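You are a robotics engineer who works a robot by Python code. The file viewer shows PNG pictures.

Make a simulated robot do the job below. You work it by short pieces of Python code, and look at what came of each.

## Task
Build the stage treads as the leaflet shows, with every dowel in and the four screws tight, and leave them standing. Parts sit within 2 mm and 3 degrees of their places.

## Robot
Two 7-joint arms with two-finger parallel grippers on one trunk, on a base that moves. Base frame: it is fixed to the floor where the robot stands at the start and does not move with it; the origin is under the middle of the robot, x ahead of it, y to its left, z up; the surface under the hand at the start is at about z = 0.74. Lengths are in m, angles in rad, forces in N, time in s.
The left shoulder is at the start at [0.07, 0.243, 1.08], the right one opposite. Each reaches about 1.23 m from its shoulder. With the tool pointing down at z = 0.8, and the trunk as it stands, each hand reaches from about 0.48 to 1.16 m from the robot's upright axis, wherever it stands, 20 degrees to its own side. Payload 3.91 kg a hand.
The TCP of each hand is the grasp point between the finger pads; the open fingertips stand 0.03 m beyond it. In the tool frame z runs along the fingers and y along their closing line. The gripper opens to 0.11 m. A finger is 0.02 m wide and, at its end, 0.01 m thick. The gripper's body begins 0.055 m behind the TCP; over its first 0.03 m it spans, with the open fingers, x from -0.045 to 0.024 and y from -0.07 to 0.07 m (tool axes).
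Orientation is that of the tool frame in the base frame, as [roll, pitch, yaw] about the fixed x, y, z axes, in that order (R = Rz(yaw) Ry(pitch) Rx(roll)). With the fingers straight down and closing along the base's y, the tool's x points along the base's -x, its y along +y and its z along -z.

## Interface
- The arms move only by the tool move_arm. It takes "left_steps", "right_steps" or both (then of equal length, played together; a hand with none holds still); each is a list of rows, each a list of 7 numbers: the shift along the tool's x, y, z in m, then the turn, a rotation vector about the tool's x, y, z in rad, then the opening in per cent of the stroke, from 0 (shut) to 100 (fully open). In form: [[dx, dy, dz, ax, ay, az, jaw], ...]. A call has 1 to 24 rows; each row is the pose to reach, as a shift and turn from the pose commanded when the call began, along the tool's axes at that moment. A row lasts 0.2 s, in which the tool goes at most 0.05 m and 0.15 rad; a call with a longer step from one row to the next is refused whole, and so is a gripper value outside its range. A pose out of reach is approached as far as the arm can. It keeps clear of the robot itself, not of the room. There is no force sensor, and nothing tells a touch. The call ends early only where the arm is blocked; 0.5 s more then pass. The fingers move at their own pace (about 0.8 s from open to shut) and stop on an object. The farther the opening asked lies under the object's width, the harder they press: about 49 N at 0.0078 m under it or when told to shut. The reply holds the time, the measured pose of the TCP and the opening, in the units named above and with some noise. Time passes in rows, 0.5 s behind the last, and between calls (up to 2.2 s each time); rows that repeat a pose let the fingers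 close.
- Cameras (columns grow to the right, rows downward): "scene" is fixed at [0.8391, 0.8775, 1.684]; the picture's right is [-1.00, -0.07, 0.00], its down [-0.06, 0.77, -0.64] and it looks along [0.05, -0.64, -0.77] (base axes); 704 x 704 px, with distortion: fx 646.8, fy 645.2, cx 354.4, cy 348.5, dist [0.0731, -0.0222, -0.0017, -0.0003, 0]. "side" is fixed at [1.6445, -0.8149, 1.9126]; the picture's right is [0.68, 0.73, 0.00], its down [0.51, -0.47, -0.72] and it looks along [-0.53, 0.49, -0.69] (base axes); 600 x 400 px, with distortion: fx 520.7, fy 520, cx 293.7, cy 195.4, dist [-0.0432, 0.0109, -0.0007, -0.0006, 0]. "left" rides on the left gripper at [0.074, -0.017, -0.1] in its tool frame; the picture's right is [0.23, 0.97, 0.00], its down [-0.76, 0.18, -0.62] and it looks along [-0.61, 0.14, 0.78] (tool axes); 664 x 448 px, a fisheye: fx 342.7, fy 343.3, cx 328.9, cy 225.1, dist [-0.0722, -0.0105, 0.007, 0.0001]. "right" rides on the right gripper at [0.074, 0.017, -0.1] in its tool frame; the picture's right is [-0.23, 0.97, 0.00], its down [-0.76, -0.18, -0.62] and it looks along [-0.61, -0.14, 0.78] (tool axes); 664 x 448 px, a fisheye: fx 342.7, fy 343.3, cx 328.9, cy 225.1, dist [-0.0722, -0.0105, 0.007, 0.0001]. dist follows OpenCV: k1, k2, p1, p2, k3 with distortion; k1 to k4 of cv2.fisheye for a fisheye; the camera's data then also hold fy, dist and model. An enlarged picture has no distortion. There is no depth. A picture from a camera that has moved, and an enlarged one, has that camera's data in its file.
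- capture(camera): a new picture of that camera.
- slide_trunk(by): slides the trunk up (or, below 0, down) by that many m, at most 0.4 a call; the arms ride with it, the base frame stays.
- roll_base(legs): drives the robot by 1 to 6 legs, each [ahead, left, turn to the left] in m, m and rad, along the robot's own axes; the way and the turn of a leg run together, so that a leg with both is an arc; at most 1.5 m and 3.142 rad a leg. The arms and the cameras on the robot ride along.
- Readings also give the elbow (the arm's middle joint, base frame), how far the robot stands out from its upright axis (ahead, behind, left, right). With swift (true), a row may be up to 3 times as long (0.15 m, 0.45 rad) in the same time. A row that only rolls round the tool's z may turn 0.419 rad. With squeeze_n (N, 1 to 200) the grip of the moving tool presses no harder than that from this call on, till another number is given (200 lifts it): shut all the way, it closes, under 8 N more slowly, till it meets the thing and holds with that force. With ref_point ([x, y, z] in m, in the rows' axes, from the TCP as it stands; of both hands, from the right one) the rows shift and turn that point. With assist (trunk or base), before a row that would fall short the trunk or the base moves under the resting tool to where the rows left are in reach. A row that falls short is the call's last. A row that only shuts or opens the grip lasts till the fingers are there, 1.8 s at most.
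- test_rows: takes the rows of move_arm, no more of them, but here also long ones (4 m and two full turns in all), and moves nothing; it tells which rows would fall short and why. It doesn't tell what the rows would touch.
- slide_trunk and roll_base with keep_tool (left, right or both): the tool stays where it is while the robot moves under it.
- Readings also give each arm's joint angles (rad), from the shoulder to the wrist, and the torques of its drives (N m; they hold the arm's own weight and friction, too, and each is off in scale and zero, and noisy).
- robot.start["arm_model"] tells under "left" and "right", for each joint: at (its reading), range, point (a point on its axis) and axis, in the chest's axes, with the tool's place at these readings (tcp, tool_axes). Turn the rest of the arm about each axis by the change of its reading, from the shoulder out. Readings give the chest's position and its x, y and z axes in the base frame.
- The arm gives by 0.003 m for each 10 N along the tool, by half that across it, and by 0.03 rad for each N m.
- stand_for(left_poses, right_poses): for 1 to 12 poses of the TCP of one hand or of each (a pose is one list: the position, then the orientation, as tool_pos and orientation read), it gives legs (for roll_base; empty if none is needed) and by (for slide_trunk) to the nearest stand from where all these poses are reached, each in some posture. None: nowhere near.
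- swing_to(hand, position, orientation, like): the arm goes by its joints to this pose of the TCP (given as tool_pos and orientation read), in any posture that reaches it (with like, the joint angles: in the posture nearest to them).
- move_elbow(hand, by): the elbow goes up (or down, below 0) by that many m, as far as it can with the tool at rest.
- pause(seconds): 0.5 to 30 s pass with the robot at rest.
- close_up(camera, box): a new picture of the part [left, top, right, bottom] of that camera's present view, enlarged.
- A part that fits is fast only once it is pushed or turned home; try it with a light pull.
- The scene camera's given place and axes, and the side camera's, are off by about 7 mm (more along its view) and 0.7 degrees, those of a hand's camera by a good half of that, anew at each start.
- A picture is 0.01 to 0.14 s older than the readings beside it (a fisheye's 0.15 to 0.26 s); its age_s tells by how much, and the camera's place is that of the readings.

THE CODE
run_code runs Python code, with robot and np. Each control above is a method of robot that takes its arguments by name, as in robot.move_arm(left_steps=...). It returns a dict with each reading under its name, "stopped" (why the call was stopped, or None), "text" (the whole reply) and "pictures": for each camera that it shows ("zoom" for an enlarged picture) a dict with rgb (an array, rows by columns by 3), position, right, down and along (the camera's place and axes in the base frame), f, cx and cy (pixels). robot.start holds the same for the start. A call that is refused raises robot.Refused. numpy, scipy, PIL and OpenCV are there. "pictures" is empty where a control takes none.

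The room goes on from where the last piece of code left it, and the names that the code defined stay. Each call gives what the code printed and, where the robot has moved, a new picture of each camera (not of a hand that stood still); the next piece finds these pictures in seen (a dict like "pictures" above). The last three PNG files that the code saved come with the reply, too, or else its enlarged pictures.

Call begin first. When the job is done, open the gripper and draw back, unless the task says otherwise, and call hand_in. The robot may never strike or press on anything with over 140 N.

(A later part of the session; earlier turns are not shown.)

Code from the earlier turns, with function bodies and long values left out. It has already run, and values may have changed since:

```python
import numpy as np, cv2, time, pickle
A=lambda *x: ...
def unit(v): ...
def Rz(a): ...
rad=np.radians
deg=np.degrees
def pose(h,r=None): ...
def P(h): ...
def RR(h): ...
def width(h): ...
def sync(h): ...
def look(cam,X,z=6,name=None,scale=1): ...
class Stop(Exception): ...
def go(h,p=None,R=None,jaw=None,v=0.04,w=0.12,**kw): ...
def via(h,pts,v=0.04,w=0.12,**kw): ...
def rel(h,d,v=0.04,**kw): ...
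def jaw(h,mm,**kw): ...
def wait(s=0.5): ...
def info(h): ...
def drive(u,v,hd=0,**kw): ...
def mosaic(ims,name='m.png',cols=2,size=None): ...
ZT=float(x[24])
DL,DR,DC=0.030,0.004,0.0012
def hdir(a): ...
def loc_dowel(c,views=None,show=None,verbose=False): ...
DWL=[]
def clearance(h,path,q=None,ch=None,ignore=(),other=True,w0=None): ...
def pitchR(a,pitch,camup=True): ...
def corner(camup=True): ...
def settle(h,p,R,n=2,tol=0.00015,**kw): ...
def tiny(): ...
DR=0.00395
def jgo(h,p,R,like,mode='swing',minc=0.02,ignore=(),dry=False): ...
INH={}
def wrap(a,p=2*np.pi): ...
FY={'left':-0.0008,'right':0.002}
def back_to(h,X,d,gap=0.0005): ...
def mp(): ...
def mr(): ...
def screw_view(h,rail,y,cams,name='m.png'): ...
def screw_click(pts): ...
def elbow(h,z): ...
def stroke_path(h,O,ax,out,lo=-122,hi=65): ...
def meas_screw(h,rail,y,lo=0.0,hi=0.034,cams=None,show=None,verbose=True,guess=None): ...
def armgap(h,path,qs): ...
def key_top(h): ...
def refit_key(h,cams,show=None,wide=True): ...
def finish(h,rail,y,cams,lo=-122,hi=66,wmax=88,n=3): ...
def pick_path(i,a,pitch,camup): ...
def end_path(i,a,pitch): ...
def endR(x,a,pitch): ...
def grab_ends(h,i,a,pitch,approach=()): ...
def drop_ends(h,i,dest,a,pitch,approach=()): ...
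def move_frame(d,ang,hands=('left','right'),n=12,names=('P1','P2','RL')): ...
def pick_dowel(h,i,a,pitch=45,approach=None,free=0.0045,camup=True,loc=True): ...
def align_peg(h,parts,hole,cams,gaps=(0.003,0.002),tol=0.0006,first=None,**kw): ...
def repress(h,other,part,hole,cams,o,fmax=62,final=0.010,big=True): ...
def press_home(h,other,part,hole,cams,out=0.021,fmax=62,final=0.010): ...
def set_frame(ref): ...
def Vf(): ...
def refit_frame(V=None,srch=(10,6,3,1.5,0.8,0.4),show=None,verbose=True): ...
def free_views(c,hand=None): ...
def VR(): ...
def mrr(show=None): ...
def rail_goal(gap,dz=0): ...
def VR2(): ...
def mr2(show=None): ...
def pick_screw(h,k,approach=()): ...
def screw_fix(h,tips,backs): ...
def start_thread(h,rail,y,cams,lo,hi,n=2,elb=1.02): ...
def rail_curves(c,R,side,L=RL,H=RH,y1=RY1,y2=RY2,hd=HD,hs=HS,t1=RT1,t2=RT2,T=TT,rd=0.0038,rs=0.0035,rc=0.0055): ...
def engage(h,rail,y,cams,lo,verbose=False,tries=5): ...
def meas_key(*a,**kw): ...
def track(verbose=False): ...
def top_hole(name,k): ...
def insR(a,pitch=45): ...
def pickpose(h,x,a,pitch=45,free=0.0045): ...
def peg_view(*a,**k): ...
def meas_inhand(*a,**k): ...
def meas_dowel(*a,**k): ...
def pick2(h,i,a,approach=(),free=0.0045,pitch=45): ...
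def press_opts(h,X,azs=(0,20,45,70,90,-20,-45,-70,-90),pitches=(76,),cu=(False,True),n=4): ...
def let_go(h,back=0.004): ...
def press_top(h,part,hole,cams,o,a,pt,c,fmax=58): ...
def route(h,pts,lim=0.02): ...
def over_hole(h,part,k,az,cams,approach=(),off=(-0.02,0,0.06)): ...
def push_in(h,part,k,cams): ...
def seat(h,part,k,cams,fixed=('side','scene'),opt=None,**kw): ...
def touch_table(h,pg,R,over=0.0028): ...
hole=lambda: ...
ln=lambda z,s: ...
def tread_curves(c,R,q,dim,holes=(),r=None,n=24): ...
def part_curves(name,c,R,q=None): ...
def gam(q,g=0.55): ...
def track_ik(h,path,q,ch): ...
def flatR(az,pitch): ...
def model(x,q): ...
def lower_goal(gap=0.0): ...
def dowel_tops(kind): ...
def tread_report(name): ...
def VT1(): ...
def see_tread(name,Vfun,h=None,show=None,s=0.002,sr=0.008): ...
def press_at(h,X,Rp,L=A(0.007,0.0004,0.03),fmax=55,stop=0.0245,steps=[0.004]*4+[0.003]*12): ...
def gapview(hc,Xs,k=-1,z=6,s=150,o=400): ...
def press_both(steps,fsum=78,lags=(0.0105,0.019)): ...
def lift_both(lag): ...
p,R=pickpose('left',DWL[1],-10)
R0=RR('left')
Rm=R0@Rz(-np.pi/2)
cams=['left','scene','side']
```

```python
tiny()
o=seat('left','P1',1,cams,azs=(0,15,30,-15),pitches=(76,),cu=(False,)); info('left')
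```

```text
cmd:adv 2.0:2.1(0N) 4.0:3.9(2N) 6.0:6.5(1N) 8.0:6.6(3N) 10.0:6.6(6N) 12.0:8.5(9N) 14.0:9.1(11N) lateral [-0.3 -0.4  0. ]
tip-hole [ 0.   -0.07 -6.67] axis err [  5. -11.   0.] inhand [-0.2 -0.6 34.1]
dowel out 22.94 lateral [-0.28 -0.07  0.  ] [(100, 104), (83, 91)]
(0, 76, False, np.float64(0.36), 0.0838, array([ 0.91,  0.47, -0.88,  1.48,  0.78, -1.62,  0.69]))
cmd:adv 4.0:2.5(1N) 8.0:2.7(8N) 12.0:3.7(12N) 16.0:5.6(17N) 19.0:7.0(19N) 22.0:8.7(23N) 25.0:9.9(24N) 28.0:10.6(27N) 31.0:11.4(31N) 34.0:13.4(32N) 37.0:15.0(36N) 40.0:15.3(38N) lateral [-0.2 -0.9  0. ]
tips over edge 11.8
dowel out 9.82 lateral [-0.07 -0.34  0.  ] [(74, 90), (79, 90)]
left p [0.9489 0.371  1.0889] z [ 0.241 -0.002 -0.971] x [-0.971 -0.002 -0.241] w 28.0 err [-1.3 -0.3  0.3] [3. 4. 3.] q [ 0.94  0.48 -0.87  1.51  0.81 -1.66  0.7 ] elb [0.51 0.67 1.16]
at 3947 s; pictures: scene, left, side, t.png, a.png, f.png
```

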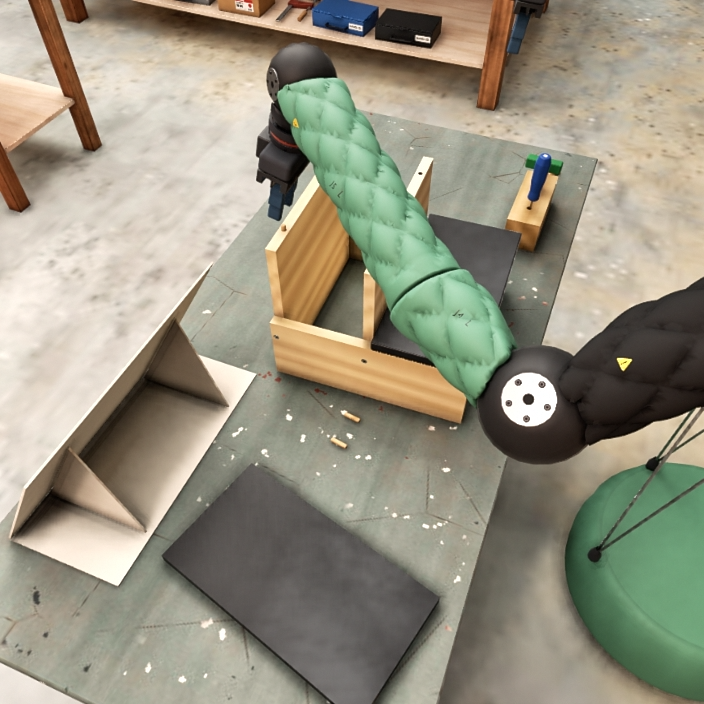

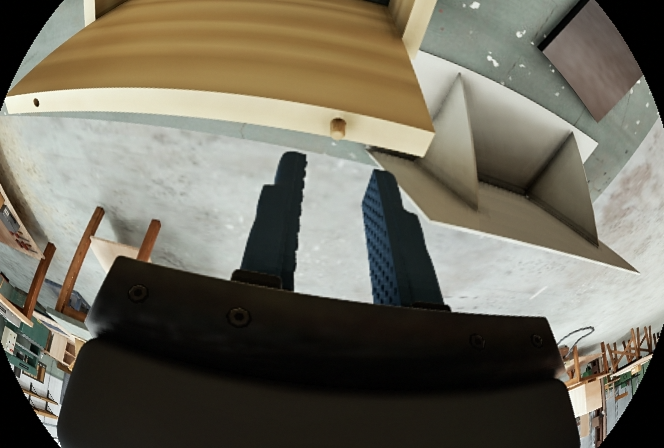

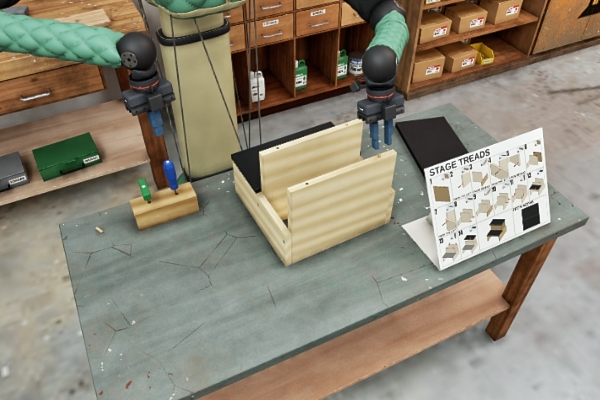

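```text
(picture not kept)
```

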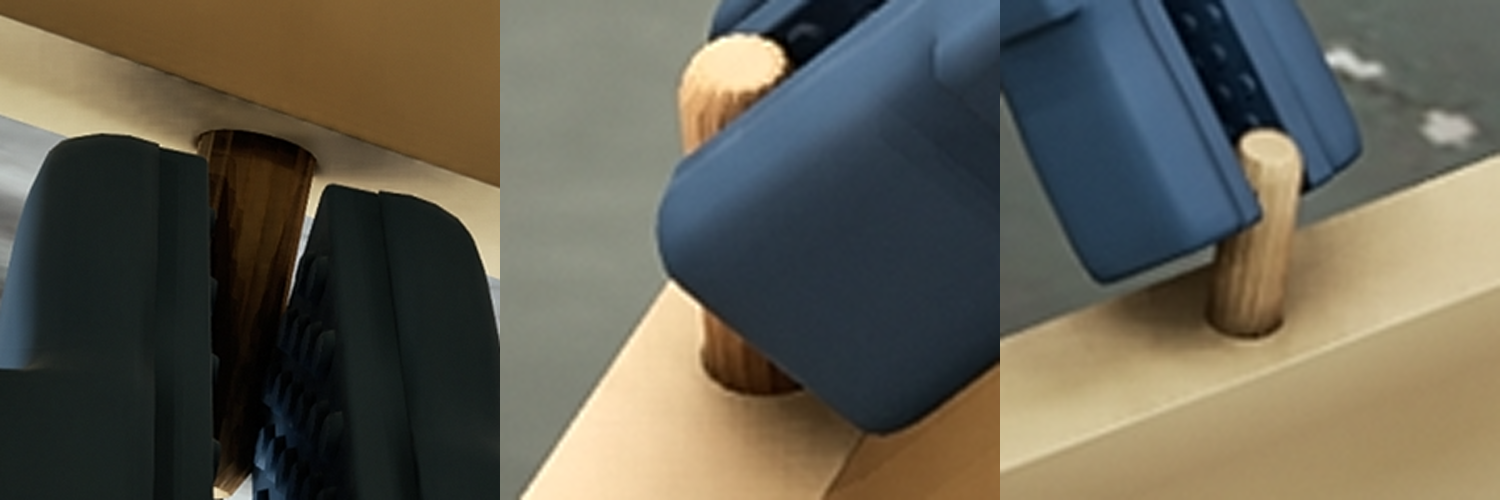

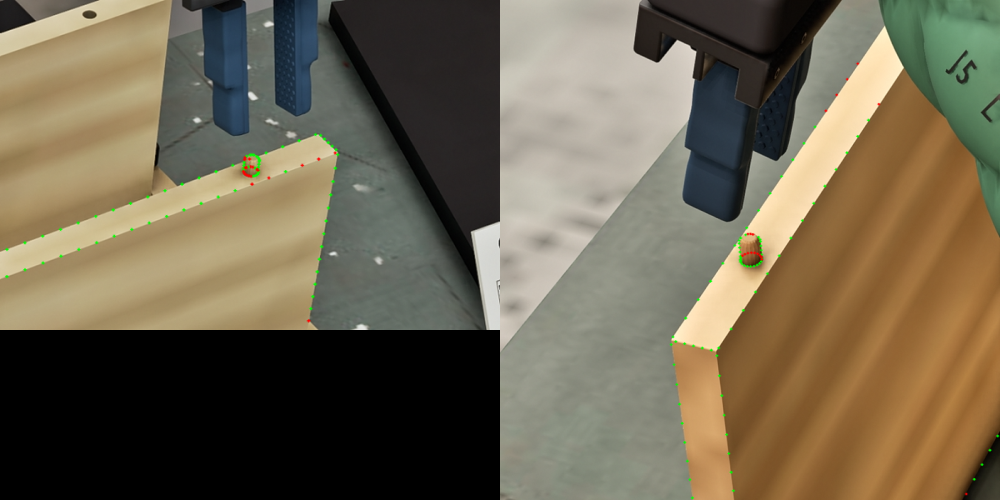

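```python
tiny()
def back_and_pick(i,az=-10):
    p,R=pickpose('left',DWL[i],az); Rm=R@Rz(-np.pi/2)
    pts=[(P('left')+A(0,0,0.05),None),(A(0.82,0.50,1.14),insR(10)),(A(0.76,0.58,1.06),Rm),(p+A(0,0.03,0.14),R,18)]
    route('left',pts+[(p+A(0,0,0.035),R),(p,R)]); pick2('left',i,az,approach=pts)
back_and_pick(2)
R0=RR('left'); Rm=R0@Rz(-np.pi/2)
e=over_hole('left','P2',1,10,cams,approach=[(A(0.76,0.57,0.90),None),(A(0.76,0.57,1.06),Rm),(A(0.78,0.47,1.12),'R')])
```

```text
route {('finger', 'table'): (-0.0006, 40)} [ 0.79  0.96 -1.58  1.67  0.02 -0.58 -1.71] marg 0.28 j6 0.58
hand view [0.7 0.8] -0.0
touch dz 1.4 lag 4.5 F 9 grip 6.0 6.0
(array([ 0.0011, -0.0008,  0.0348]), array([0.7095, 0.    , 0.7047]))
route {} [ 0.68  0.67 -0.9   2.18  0.24 -1.66  1.15] marg 0.34 j6 0.63
inhand [ 0.23 -0.49 34.93] [0.711 0.042 0.702] [(13, 15), (17, 23), (37, 37)]
tip-hole [-0.66  0.06  7.07] axis err [-1. -2.  0.] inhand [ 0.2 -0.5 35. ]
tip-hole [-0.14  0.02  3.75] axis err [-1. -2.  0.] inhand [ 0.2 -0.5 34.9]
left p [0.7687 0.3624 1.065 ] z [ 0.707  0.099 -0.7  ] x [-0.684 -0.153 -0.713] w 6.0 err [-0.9  0.   0.6] [-4. -3.  2.] q [ 0.6   0.66 -0.9   2.1   0.17 -1.53  1.16] elb [0.37 0.75 1.08]
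at 3980 s; pictures: scene, left, side, f.png, a.png, m.png
```

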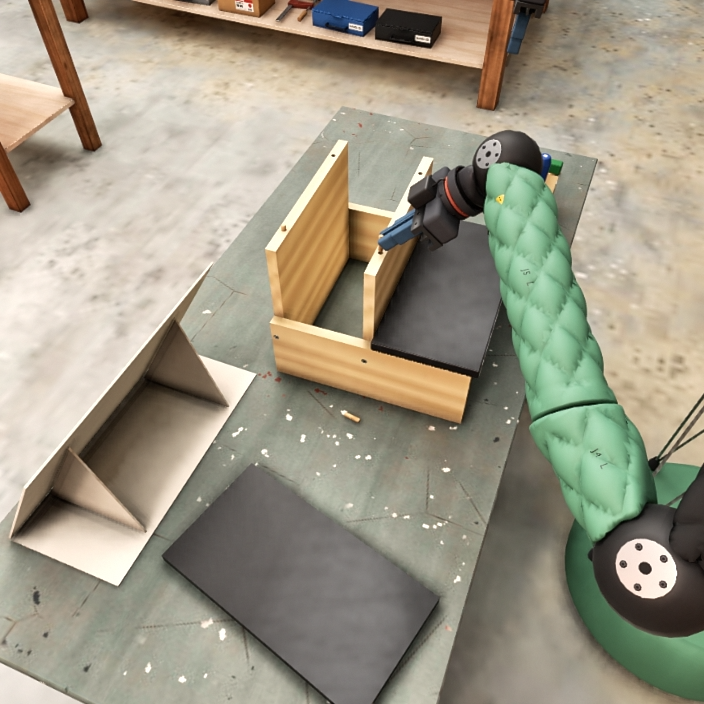

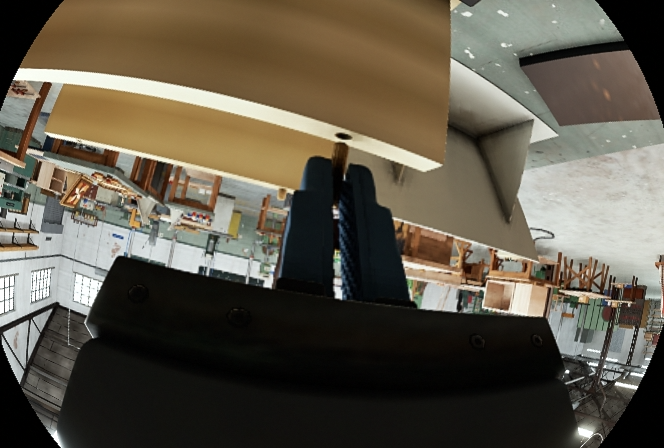

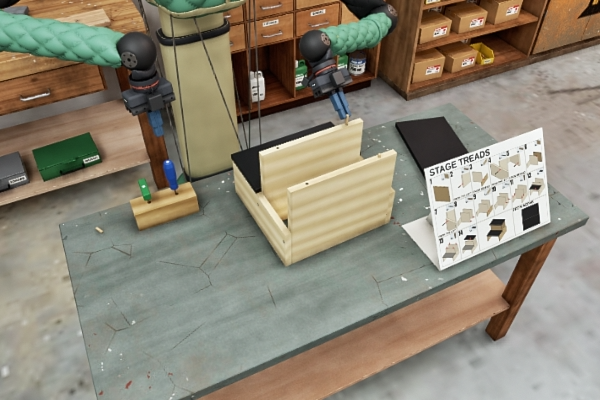

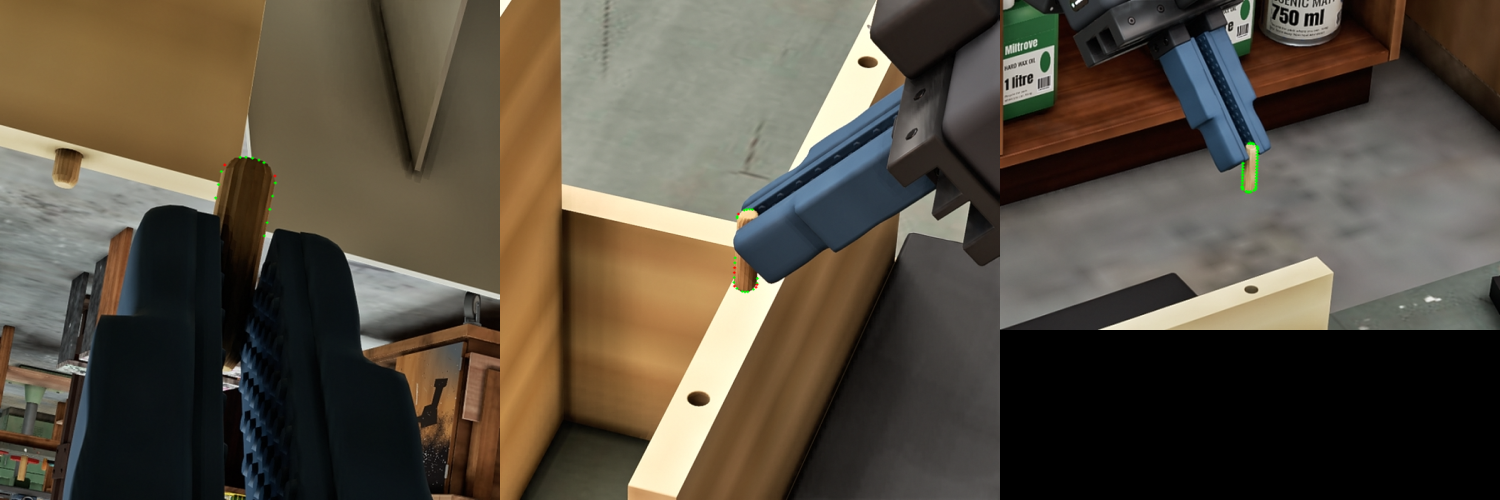

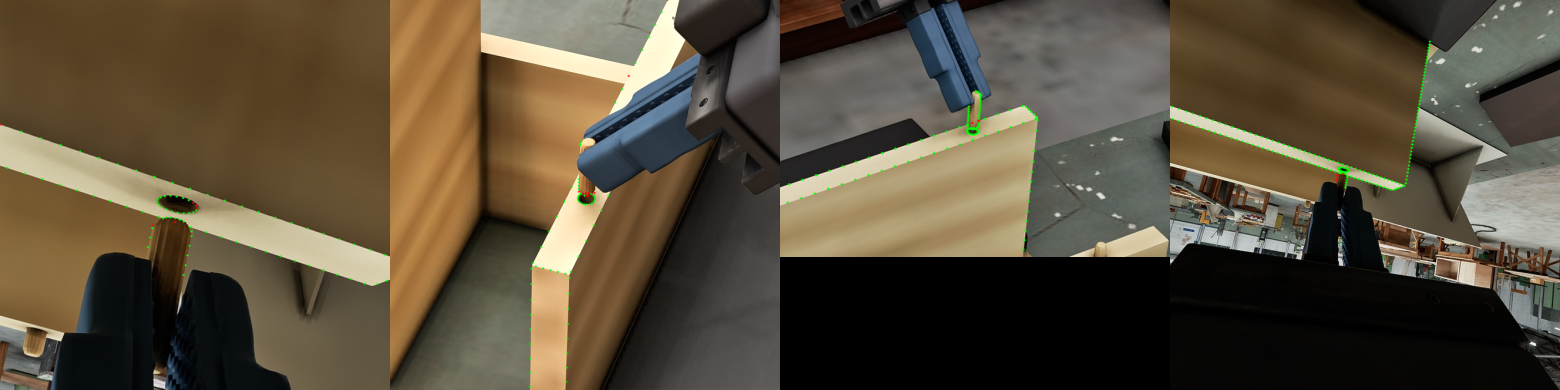

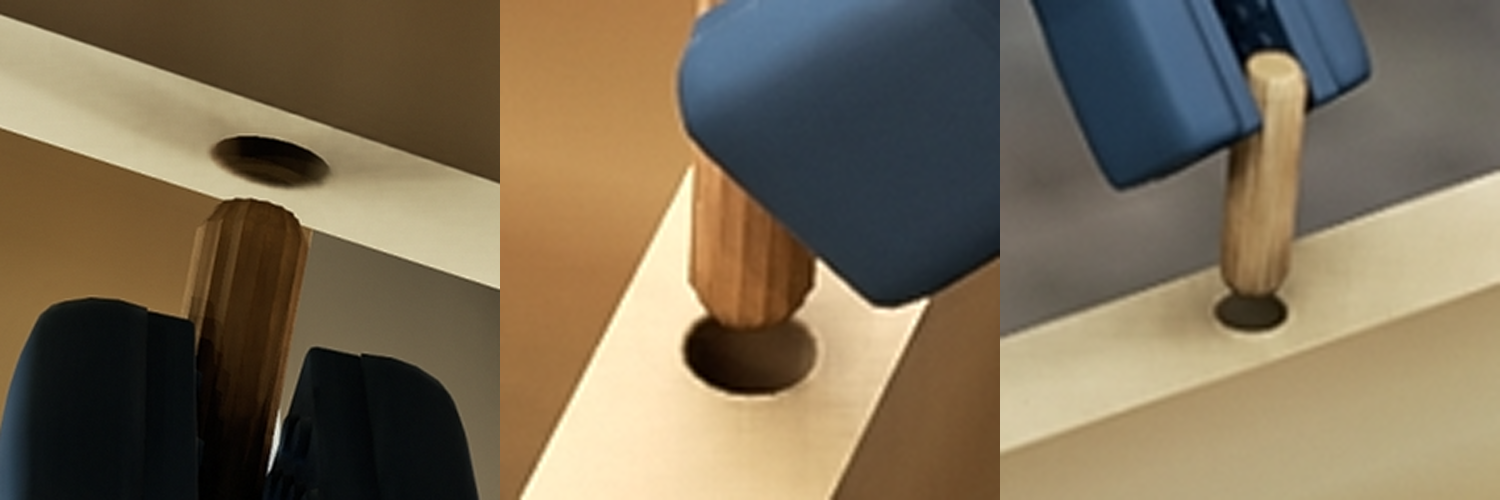

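```python
tiny()
rel('left',[0,0,-0.0015],safe=False)
o=seat('left','P2',1,cams,azs=(0,15,30,-15),pitches=(76,),cu=(False,)); info('left')
wait(0.6); track(True)
p,R=pickpose('left',DWL[0],-10)
for da in (0,-3,-6):
    x=DWL[0].copy(); x[2]+=rad(da); p,R=pickpose('left',x,-10)
    w,_=clearance('left',[(p+A(0,0,0.035),R,18),(p,R,18)],q=A([0.79,0.96,-1.58,1.67,0.02,-0.58,-1.71])); print(da,{k:v for k,v in w.items() if v[0]<0.02})
```

```text
cmd:adv 2.0:1.3(-1N) 4.0:3.0(-2N) 6.0:4.7(0N) 8.0:6.2(4N) 10.0:8.3(2N) 12.0:8.6(2N) 14.0:11.3(6N) lateral [-1.7  0.8  0. ]
tip-hole [ 0.2  -0.09 -8.91] axis err [  3. -12.   0.] inhand [ 0.3 -0.5 34.8]
dowel out 20.86 lateral [-0.1  -0.05  0.  ] [(100, 105), (77, 80)]
(-15, 76, False, np.float64(0.32), 0.0792, array([ 0.76,  0.65, -0.89,  1.89,  0.85, -1.65,  0.64]))
cmd:adv 4.0:0.1(6N) 8.0:2.6(9N) 12.0:5.6(16N) 16.0:7.0(16N) 19.0:8.2(19N) 22.0:9.0(24N) 25.0:11.0(27N) 28.0:13.0(31N) 31.0:12.8(32N) 34.0:14.7(38N) 37.0:14.8(43N) 40.0:13.8(46N) lateral [-1.4  0.6  0. ]
tips over edge 12.0
dowel out 10.25 lateral [-0.08 -0.28  0.  ] [(85, 91), (69, 75)]
left p [0.7873 0.366  1.0854] z [ 0.227 -0.059 -0.972] x [-0.939  0.251 -0.235] w 27.9 err [ 0.6  0.2 -0.8] [-1.  5.  3.] q [ 0.78  0.65 -0.86  1.92  0.87 -1.71  0.65] elb [0.43 0.75 1.14]
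frame moved [ 0.1 -0.1] 0.1 u_mid,v_L [0.7902 0.4343] yaw 29.9 [(327, 343), (434, 479)]
0 {('finger', 'table'): (-0.0006, 1), ('hand', 'RL'): (0.005, 1), ('hand', 'T1'): (0.0074, 0)}
-3 {('finger', 'table'): (-0.0006, 1), ('hand', 'RL'): (0.0079, 0), ('hand', 'T1'): (0.011, 0)}
-6 {('finger', 'table'): (-0.0006, 1), ('hand', 'RL'): (0.011, 0), ('hand', 'T1'): (0.0141, 0)}
at 4002 s; pictures: scene, left, side, t.png, a.png, f.png
```

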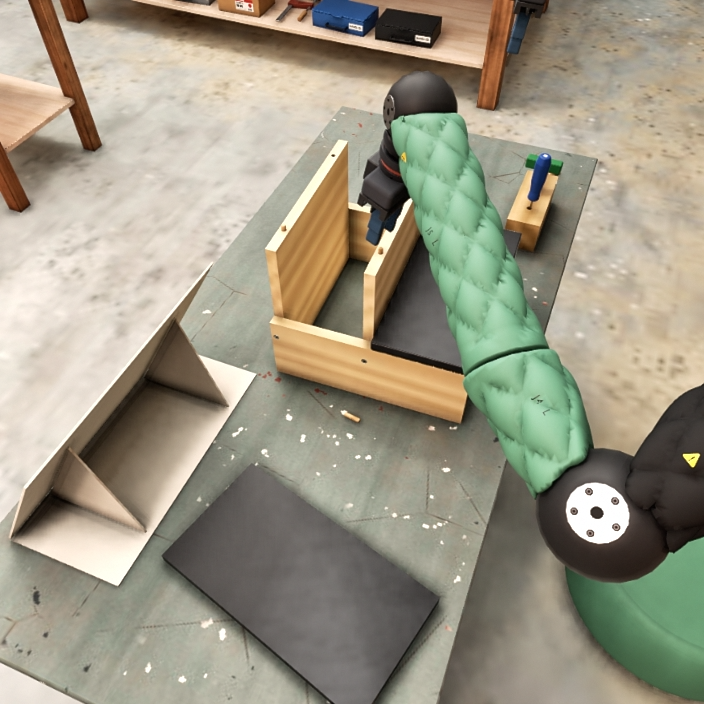

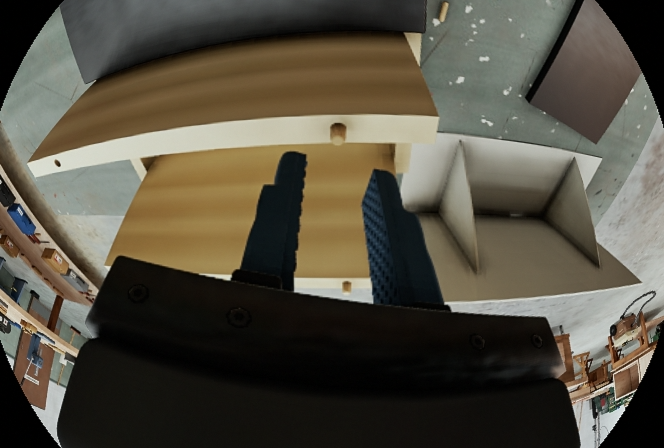

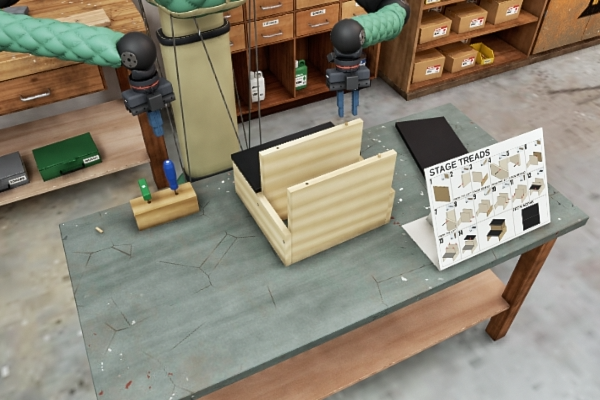

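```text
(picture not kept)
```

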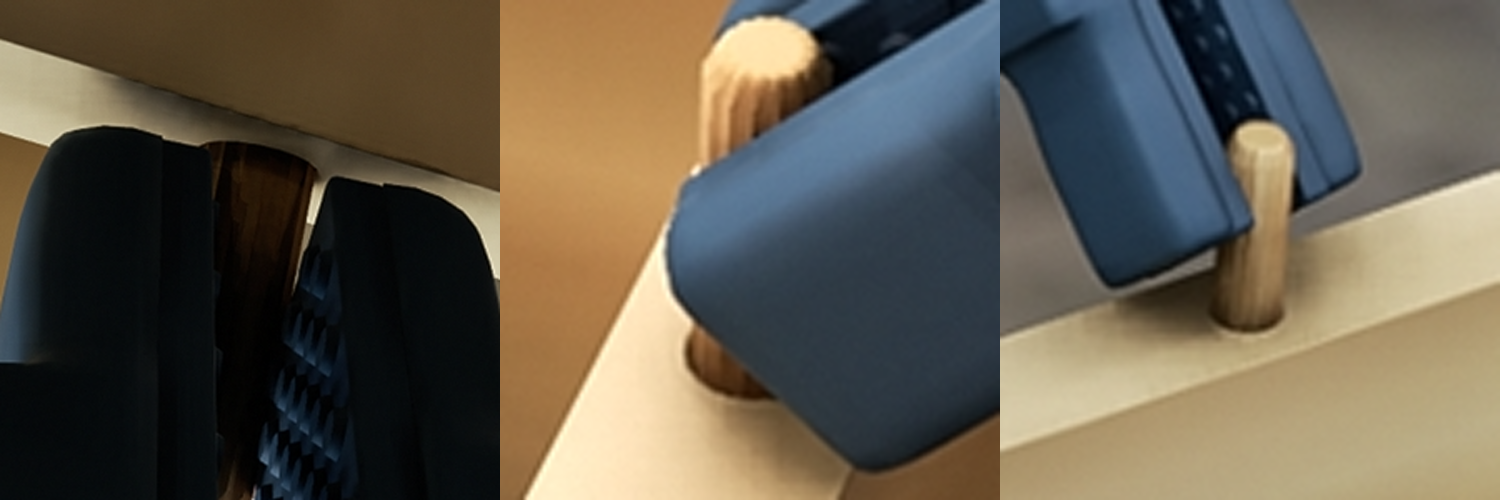

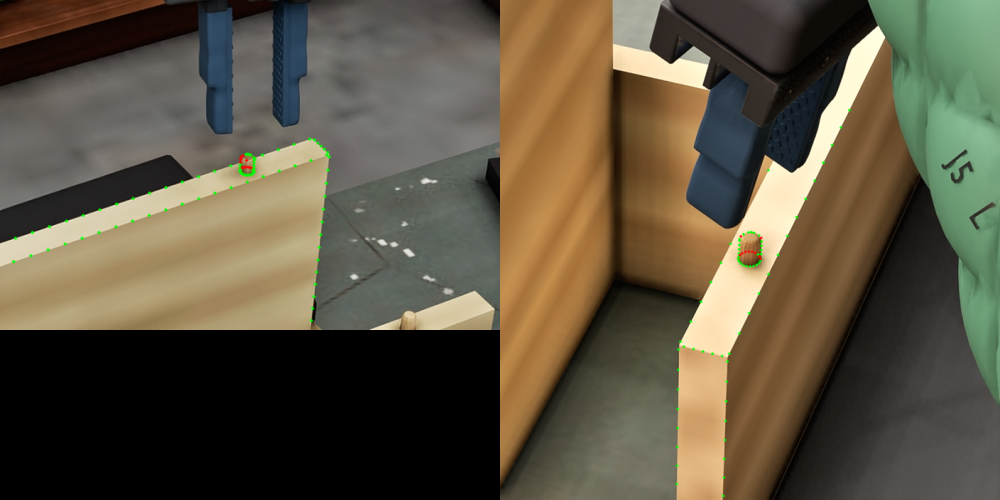

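```python
tiny()
def pick3(h,i,a,approach=(),free=0.0045,pitch=45,da=0):
    def pp(x):
        a0=x[2]+np.round((rad(a)-x[2])/np.pi)*np.pi; c=A(x[0],x[1],0)-hdir(a0)*(DL/2-free); R=pitchR(a0+rad(da),pitch); return A(c[0],c[1],ZT)-R@corner()-R[:,1]*FY[h]*0.6,R,c,a0+rad(da)
    p,R,_,_=pp(DWL[i]); via(h,list(approach)+[(p+A(0,0,0.035),R,20/1.1)]); sync(h); settle(h,p+A(0,0,0.035),R,1); wait(0.6)
    q=look(h,[*DWL[i][:2],ZT+DR],3); x=loc_dowel(DWL[i],views=[q]); d=(x-DWL[i]); print('hand view',(d[:2]*1000).round(1),deg(wrap(d[2],np.pi)).round(1))
    if np.linalg.norm(d[:2])>0.006: mosaic([q],'m.png',1); raise Stop('dowel elsewhere')
    if abs(wrap(d[2],np.pi))>0.04: x[2]=DWL[i][2]
    DWL[i]=x; pg,R,c,a1=pp(x)
    go(h,pg+A(0,0,0.012),R,v=0.02); touch_table(h,pg,R); rel(h,[0,0,0.001],safe=False)
    jaw(h,0,squeeze_n=200,safe=False); p,R=pose(h); w=width(h); rel(h,[0,0,0.04],v=0.015,safe=False); print('grip %.1f %.1f'%(w*1000,width(h)*1000))
    m_=c+hdir(a1)*(DL/2-free); cc=R.T@(A(m_[0],m_[1],ZT+DR)-A(p[0],p[1],pg[2]+0.0002)); cc[1]=FY[h]; INH[h]=(cc,unit((R.T@hdir(a1))*A(1,0,1))); print(INH[h])
x=DWL[0].copy(); x[2]+=rad(-5); p,R=pickpose('left',x,-10); Rm=R@Rz(-np.pi/2)
pts=[(P('left')+A(0,0,0.04),None),(A(0.78,0.50,1.13),insR(5)),(A(0.76,0.58,1.06),Rm),(p+A(0,0.05,0.14),R,18),(p+A(0,0.02,0.05),R,18)]
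route('left',pts+[(p+A(0,0,0.035),R),(p,R)]); pick3('left',0,-10,approach=pts,da=-5)
wait(0.6); mosaic([look('left',P('left')+RR('left')@INH['left'][0],3),look('scene',P('left'),6)],'m.png',2,size=500)
```

```text
route {('finger', 'table'): (-0.0006, 41), ('hand', 'RL'): (0.01, 41), ('hand', 'T1'): (0.013, 40)} [ 0.75  0.9  -1.52  1.68  0.04 -0.61 -1.8 ] marg 0.24 j6 0.61
hand view [0.6 1.8] -0.0
touch dz 0.8 lag 3.9 F 8 grip 6.2 6.2
(array([ 0.0025, -0.0008,  0.0364]), array([ 0.706 , -0.    ,  0.7082]))
at 4023 s; pictures: scene, left, side, t.png, m.png
```

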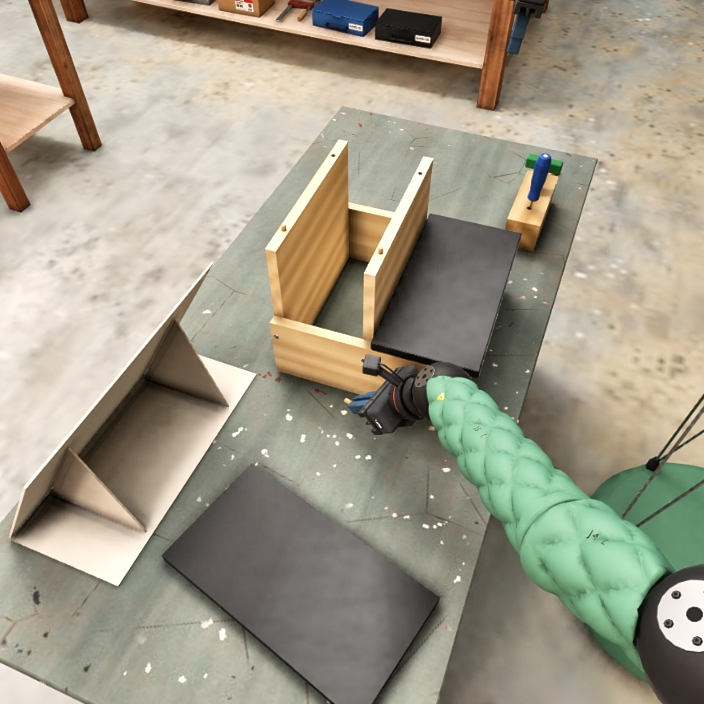

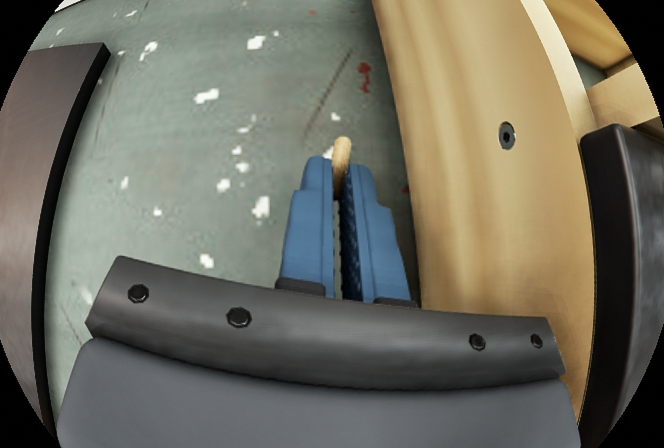

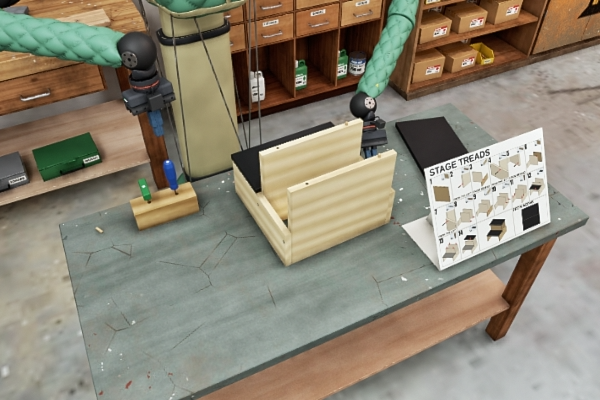

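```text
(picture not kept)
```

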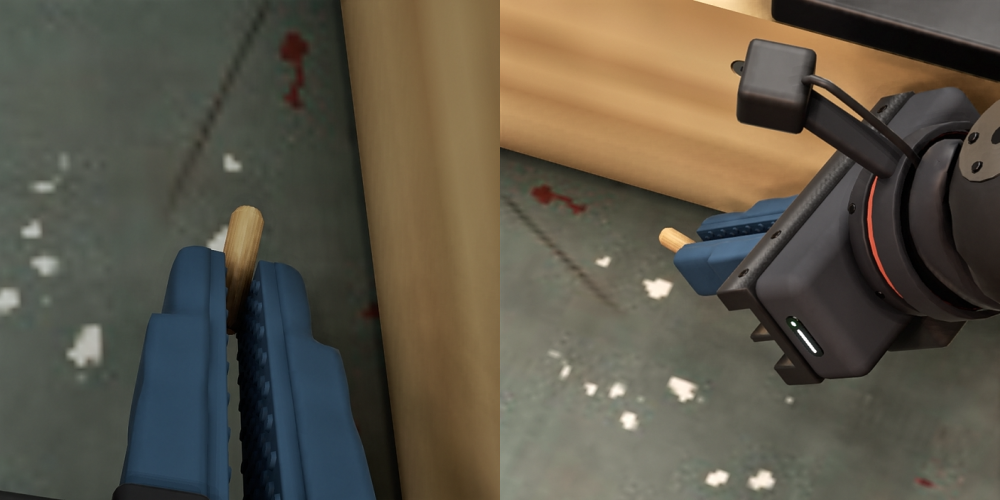

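```python
tiny()
R0=RR('left'); Rm=R0@Rz(-np.pi/2)
e=over_hole('left','P2',0,0,cams,approach=[(P('left')+A(0,0.03,0.02),None),(A(0.76,0.57,0.90),None),(A(0.76,0.57,1.06),Rm),(A(0.78,0.47,1.14),'R'),(A(0.78,0.2,1.14),'R')])
```

```text
route {} [ 0.77  0.32 -1.05  2.01  0.15 -1.72  1.09] marg 0.29 j6 0.60
inhand [ 2.79 -0.14 36.33] [0.662 0.072 0.746] [(14, 16), (14, 18), (29, 32)]
tip-hole [0.29 0.26 7.23] axis err [-6.  4.  0.] inhand [ 2.7 -0.2 36.4]
tip-hole [-0.47  0.74  2.95] axis err [-2. -2.  0.] inhand [ 2.7 -0.2 36.5]
tip-hole [0.29 0.69 2.59] axis err [-4. -2.  0.] inhand [ 2.7 -0.2 36.5]
tip-hole [ 0.38 -0.41  2.01] axis err [ 5.  5. -0.] inhand [ 2.7 -0.1 36.6]
left p [0.7778 0.1459 1.069 ] z [ 0.662 -0.049 -0.748] x [-0.749 -0.04  -0.661] w 6.2 err [-0.5  3.3  0.7] [-4. -2. -7.] q [ 0.71  0.33 -1.03  1.94  0.17 -1.59  1.1 ] elb [0.45 0.59 1.05]
at 4039 s; pictures: scene, left, side, f.png, a.png, m.png
```

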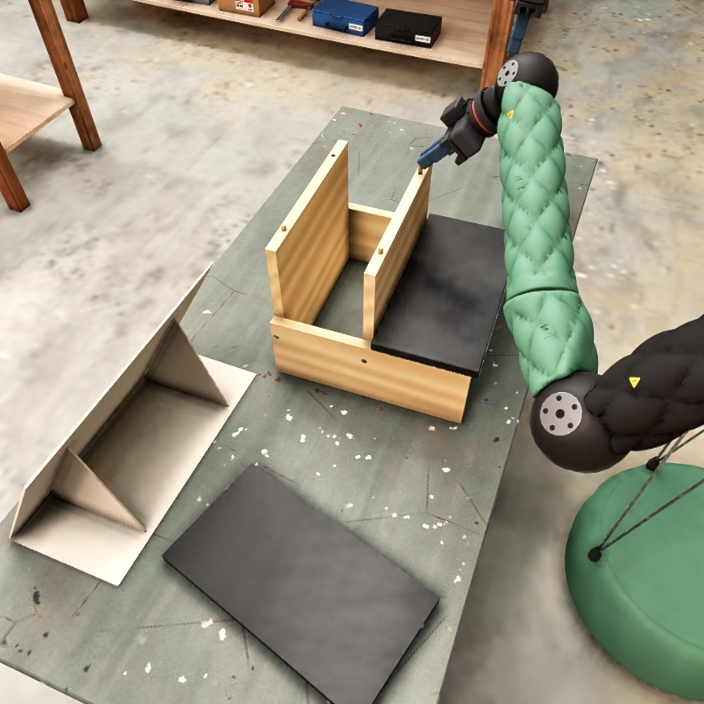

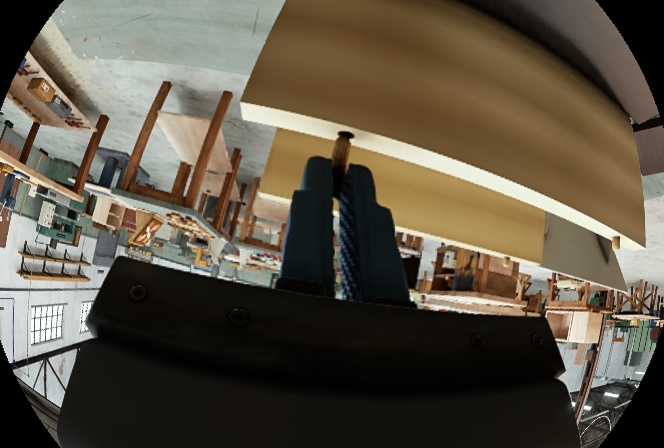

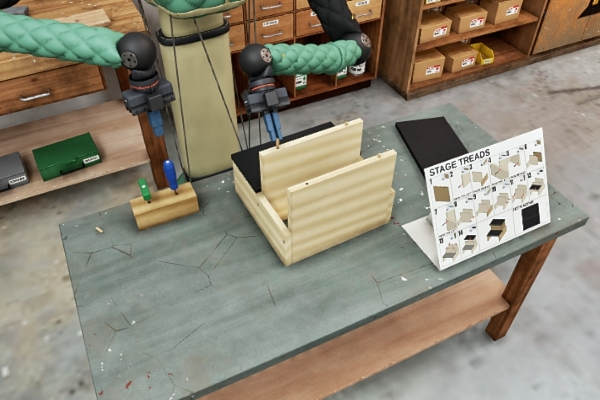

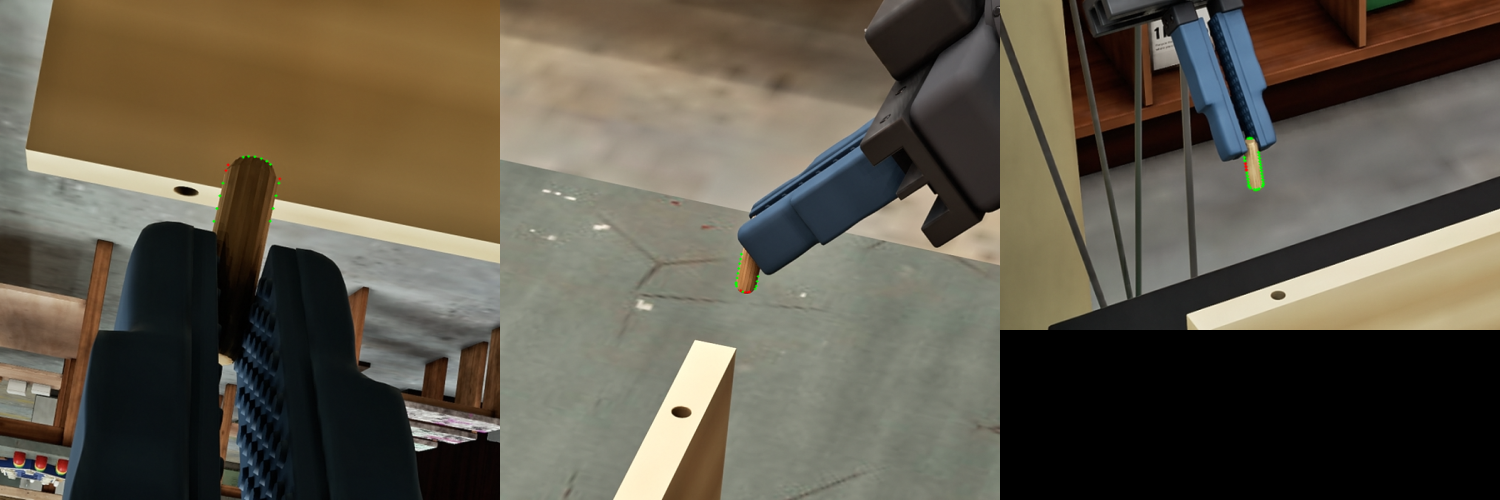

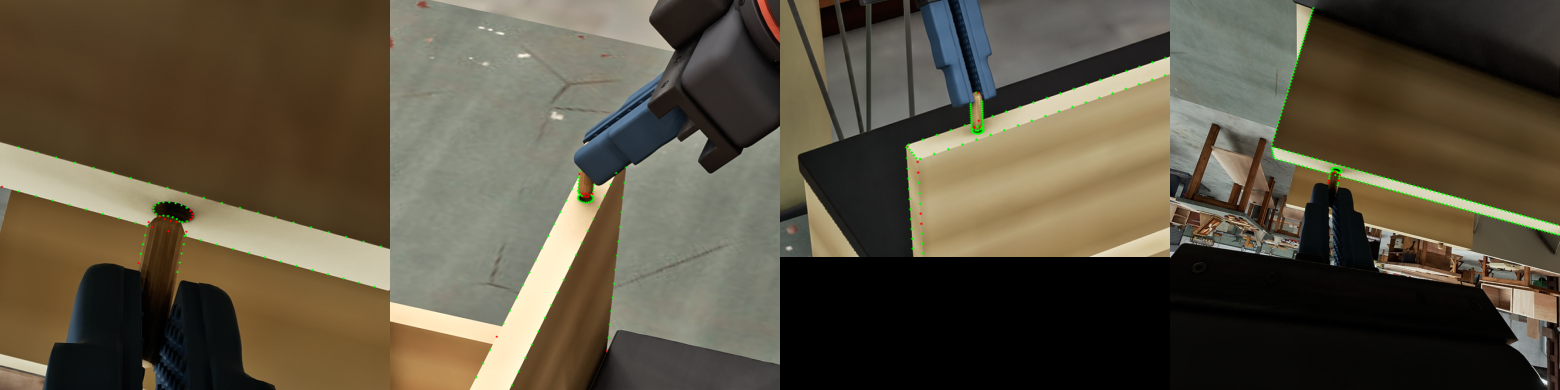

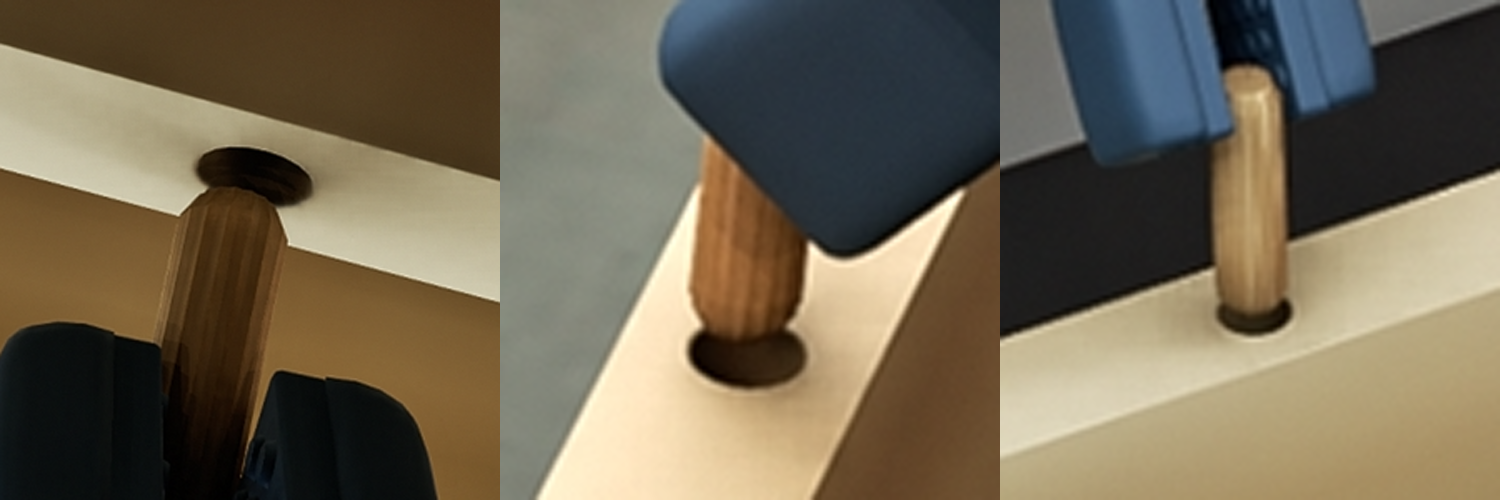

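```python
tiny()
rel('left',[-0.0001,0.0006,0],safe=False)
o=seat('left','P2',0,cams,azs=(0,-15,-30),pitches=(76,),cu=(False,)); info('left')
```

```text
cmd:adv 2.0:3.1(2N) 4.0:6.0(2N) 6.0:7.1(2N) 8.0:9.1(2N) 10.0:9.2(6N) 12.0:9.7(5N) 14.0:11.7(7N) lateral [0.4 0.4 0. ]
tip-hole [ 0.04  0.24 -9.83] axis err [ 9.  1. -0.] inhand [ 2.6 -0.  36.7]
dowel out 23.30 lateral [-0.07  0.1   0.  ] [(101, 105), (96, 103)]
(-30, 76, False, np.float64(0.27), 0.0797, array([ 0.84,  0.32, -1.01,  1.75,  0.77, -1.7 ,  0.54]))
cmd:adv 4.0:3.8(1N) 8.0:4.1(9N) 12.0:5.9(12N) 16.0:6.6(20N) 19.0:10.1(22N) 22.0:10.2(25N) 25.0:12.5(26N) 28.0:12.9(28N) 31.0:14.7(34N) 34.0:16.7(36N) 37.0:18.8(39N) 40.0:18.0(42N) 43.0:18.0(47N) lateral [-2.8  1.2  0. ]
tips over edge 10.8
dowel out 10.15 lateral [-0.09  0.03  0.  ] [(87, 92), (84, 90)]
left p [0.7948 0.1497 1.0861] z [ 0.214 -0.124 -0.969] x [-0.839  0.485 -0.247] w 28.0 err [-1.3  1.  -1.5] [ 2. -3. -2.] q [ 0.86  0.31 -0.98  1.78  0.78 -1.74  0.55] elb [0.51 0.59 1.11]
at 4064 s; pictures: scene, left, side, t.png, a.png, f.png
```

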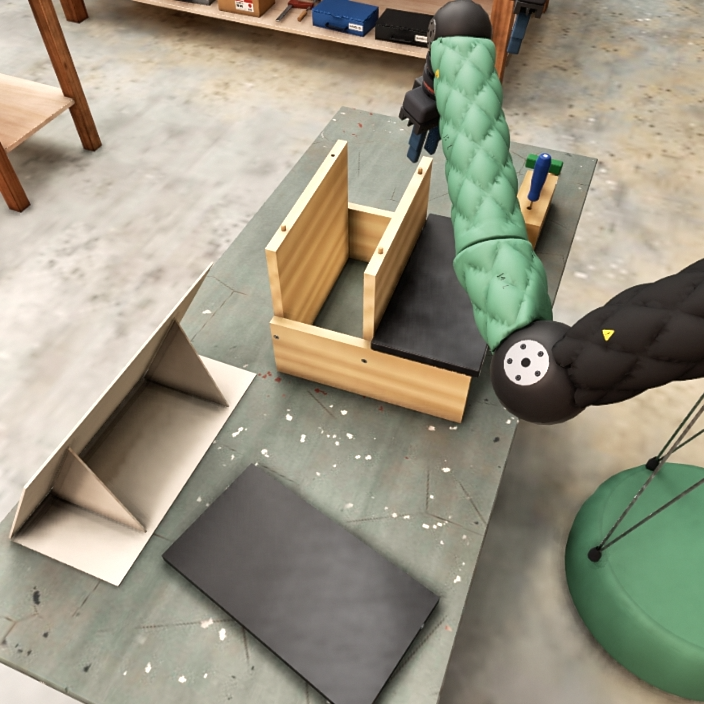

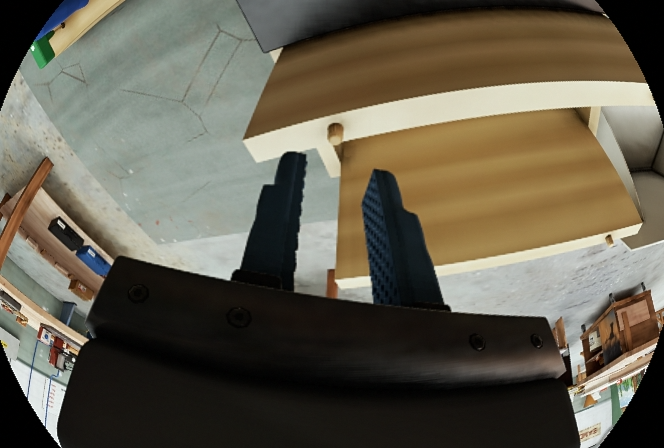

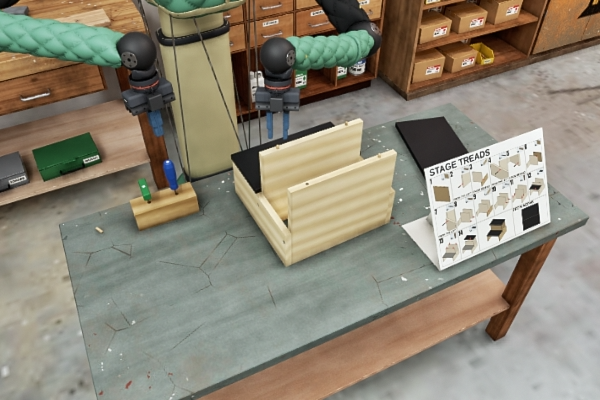

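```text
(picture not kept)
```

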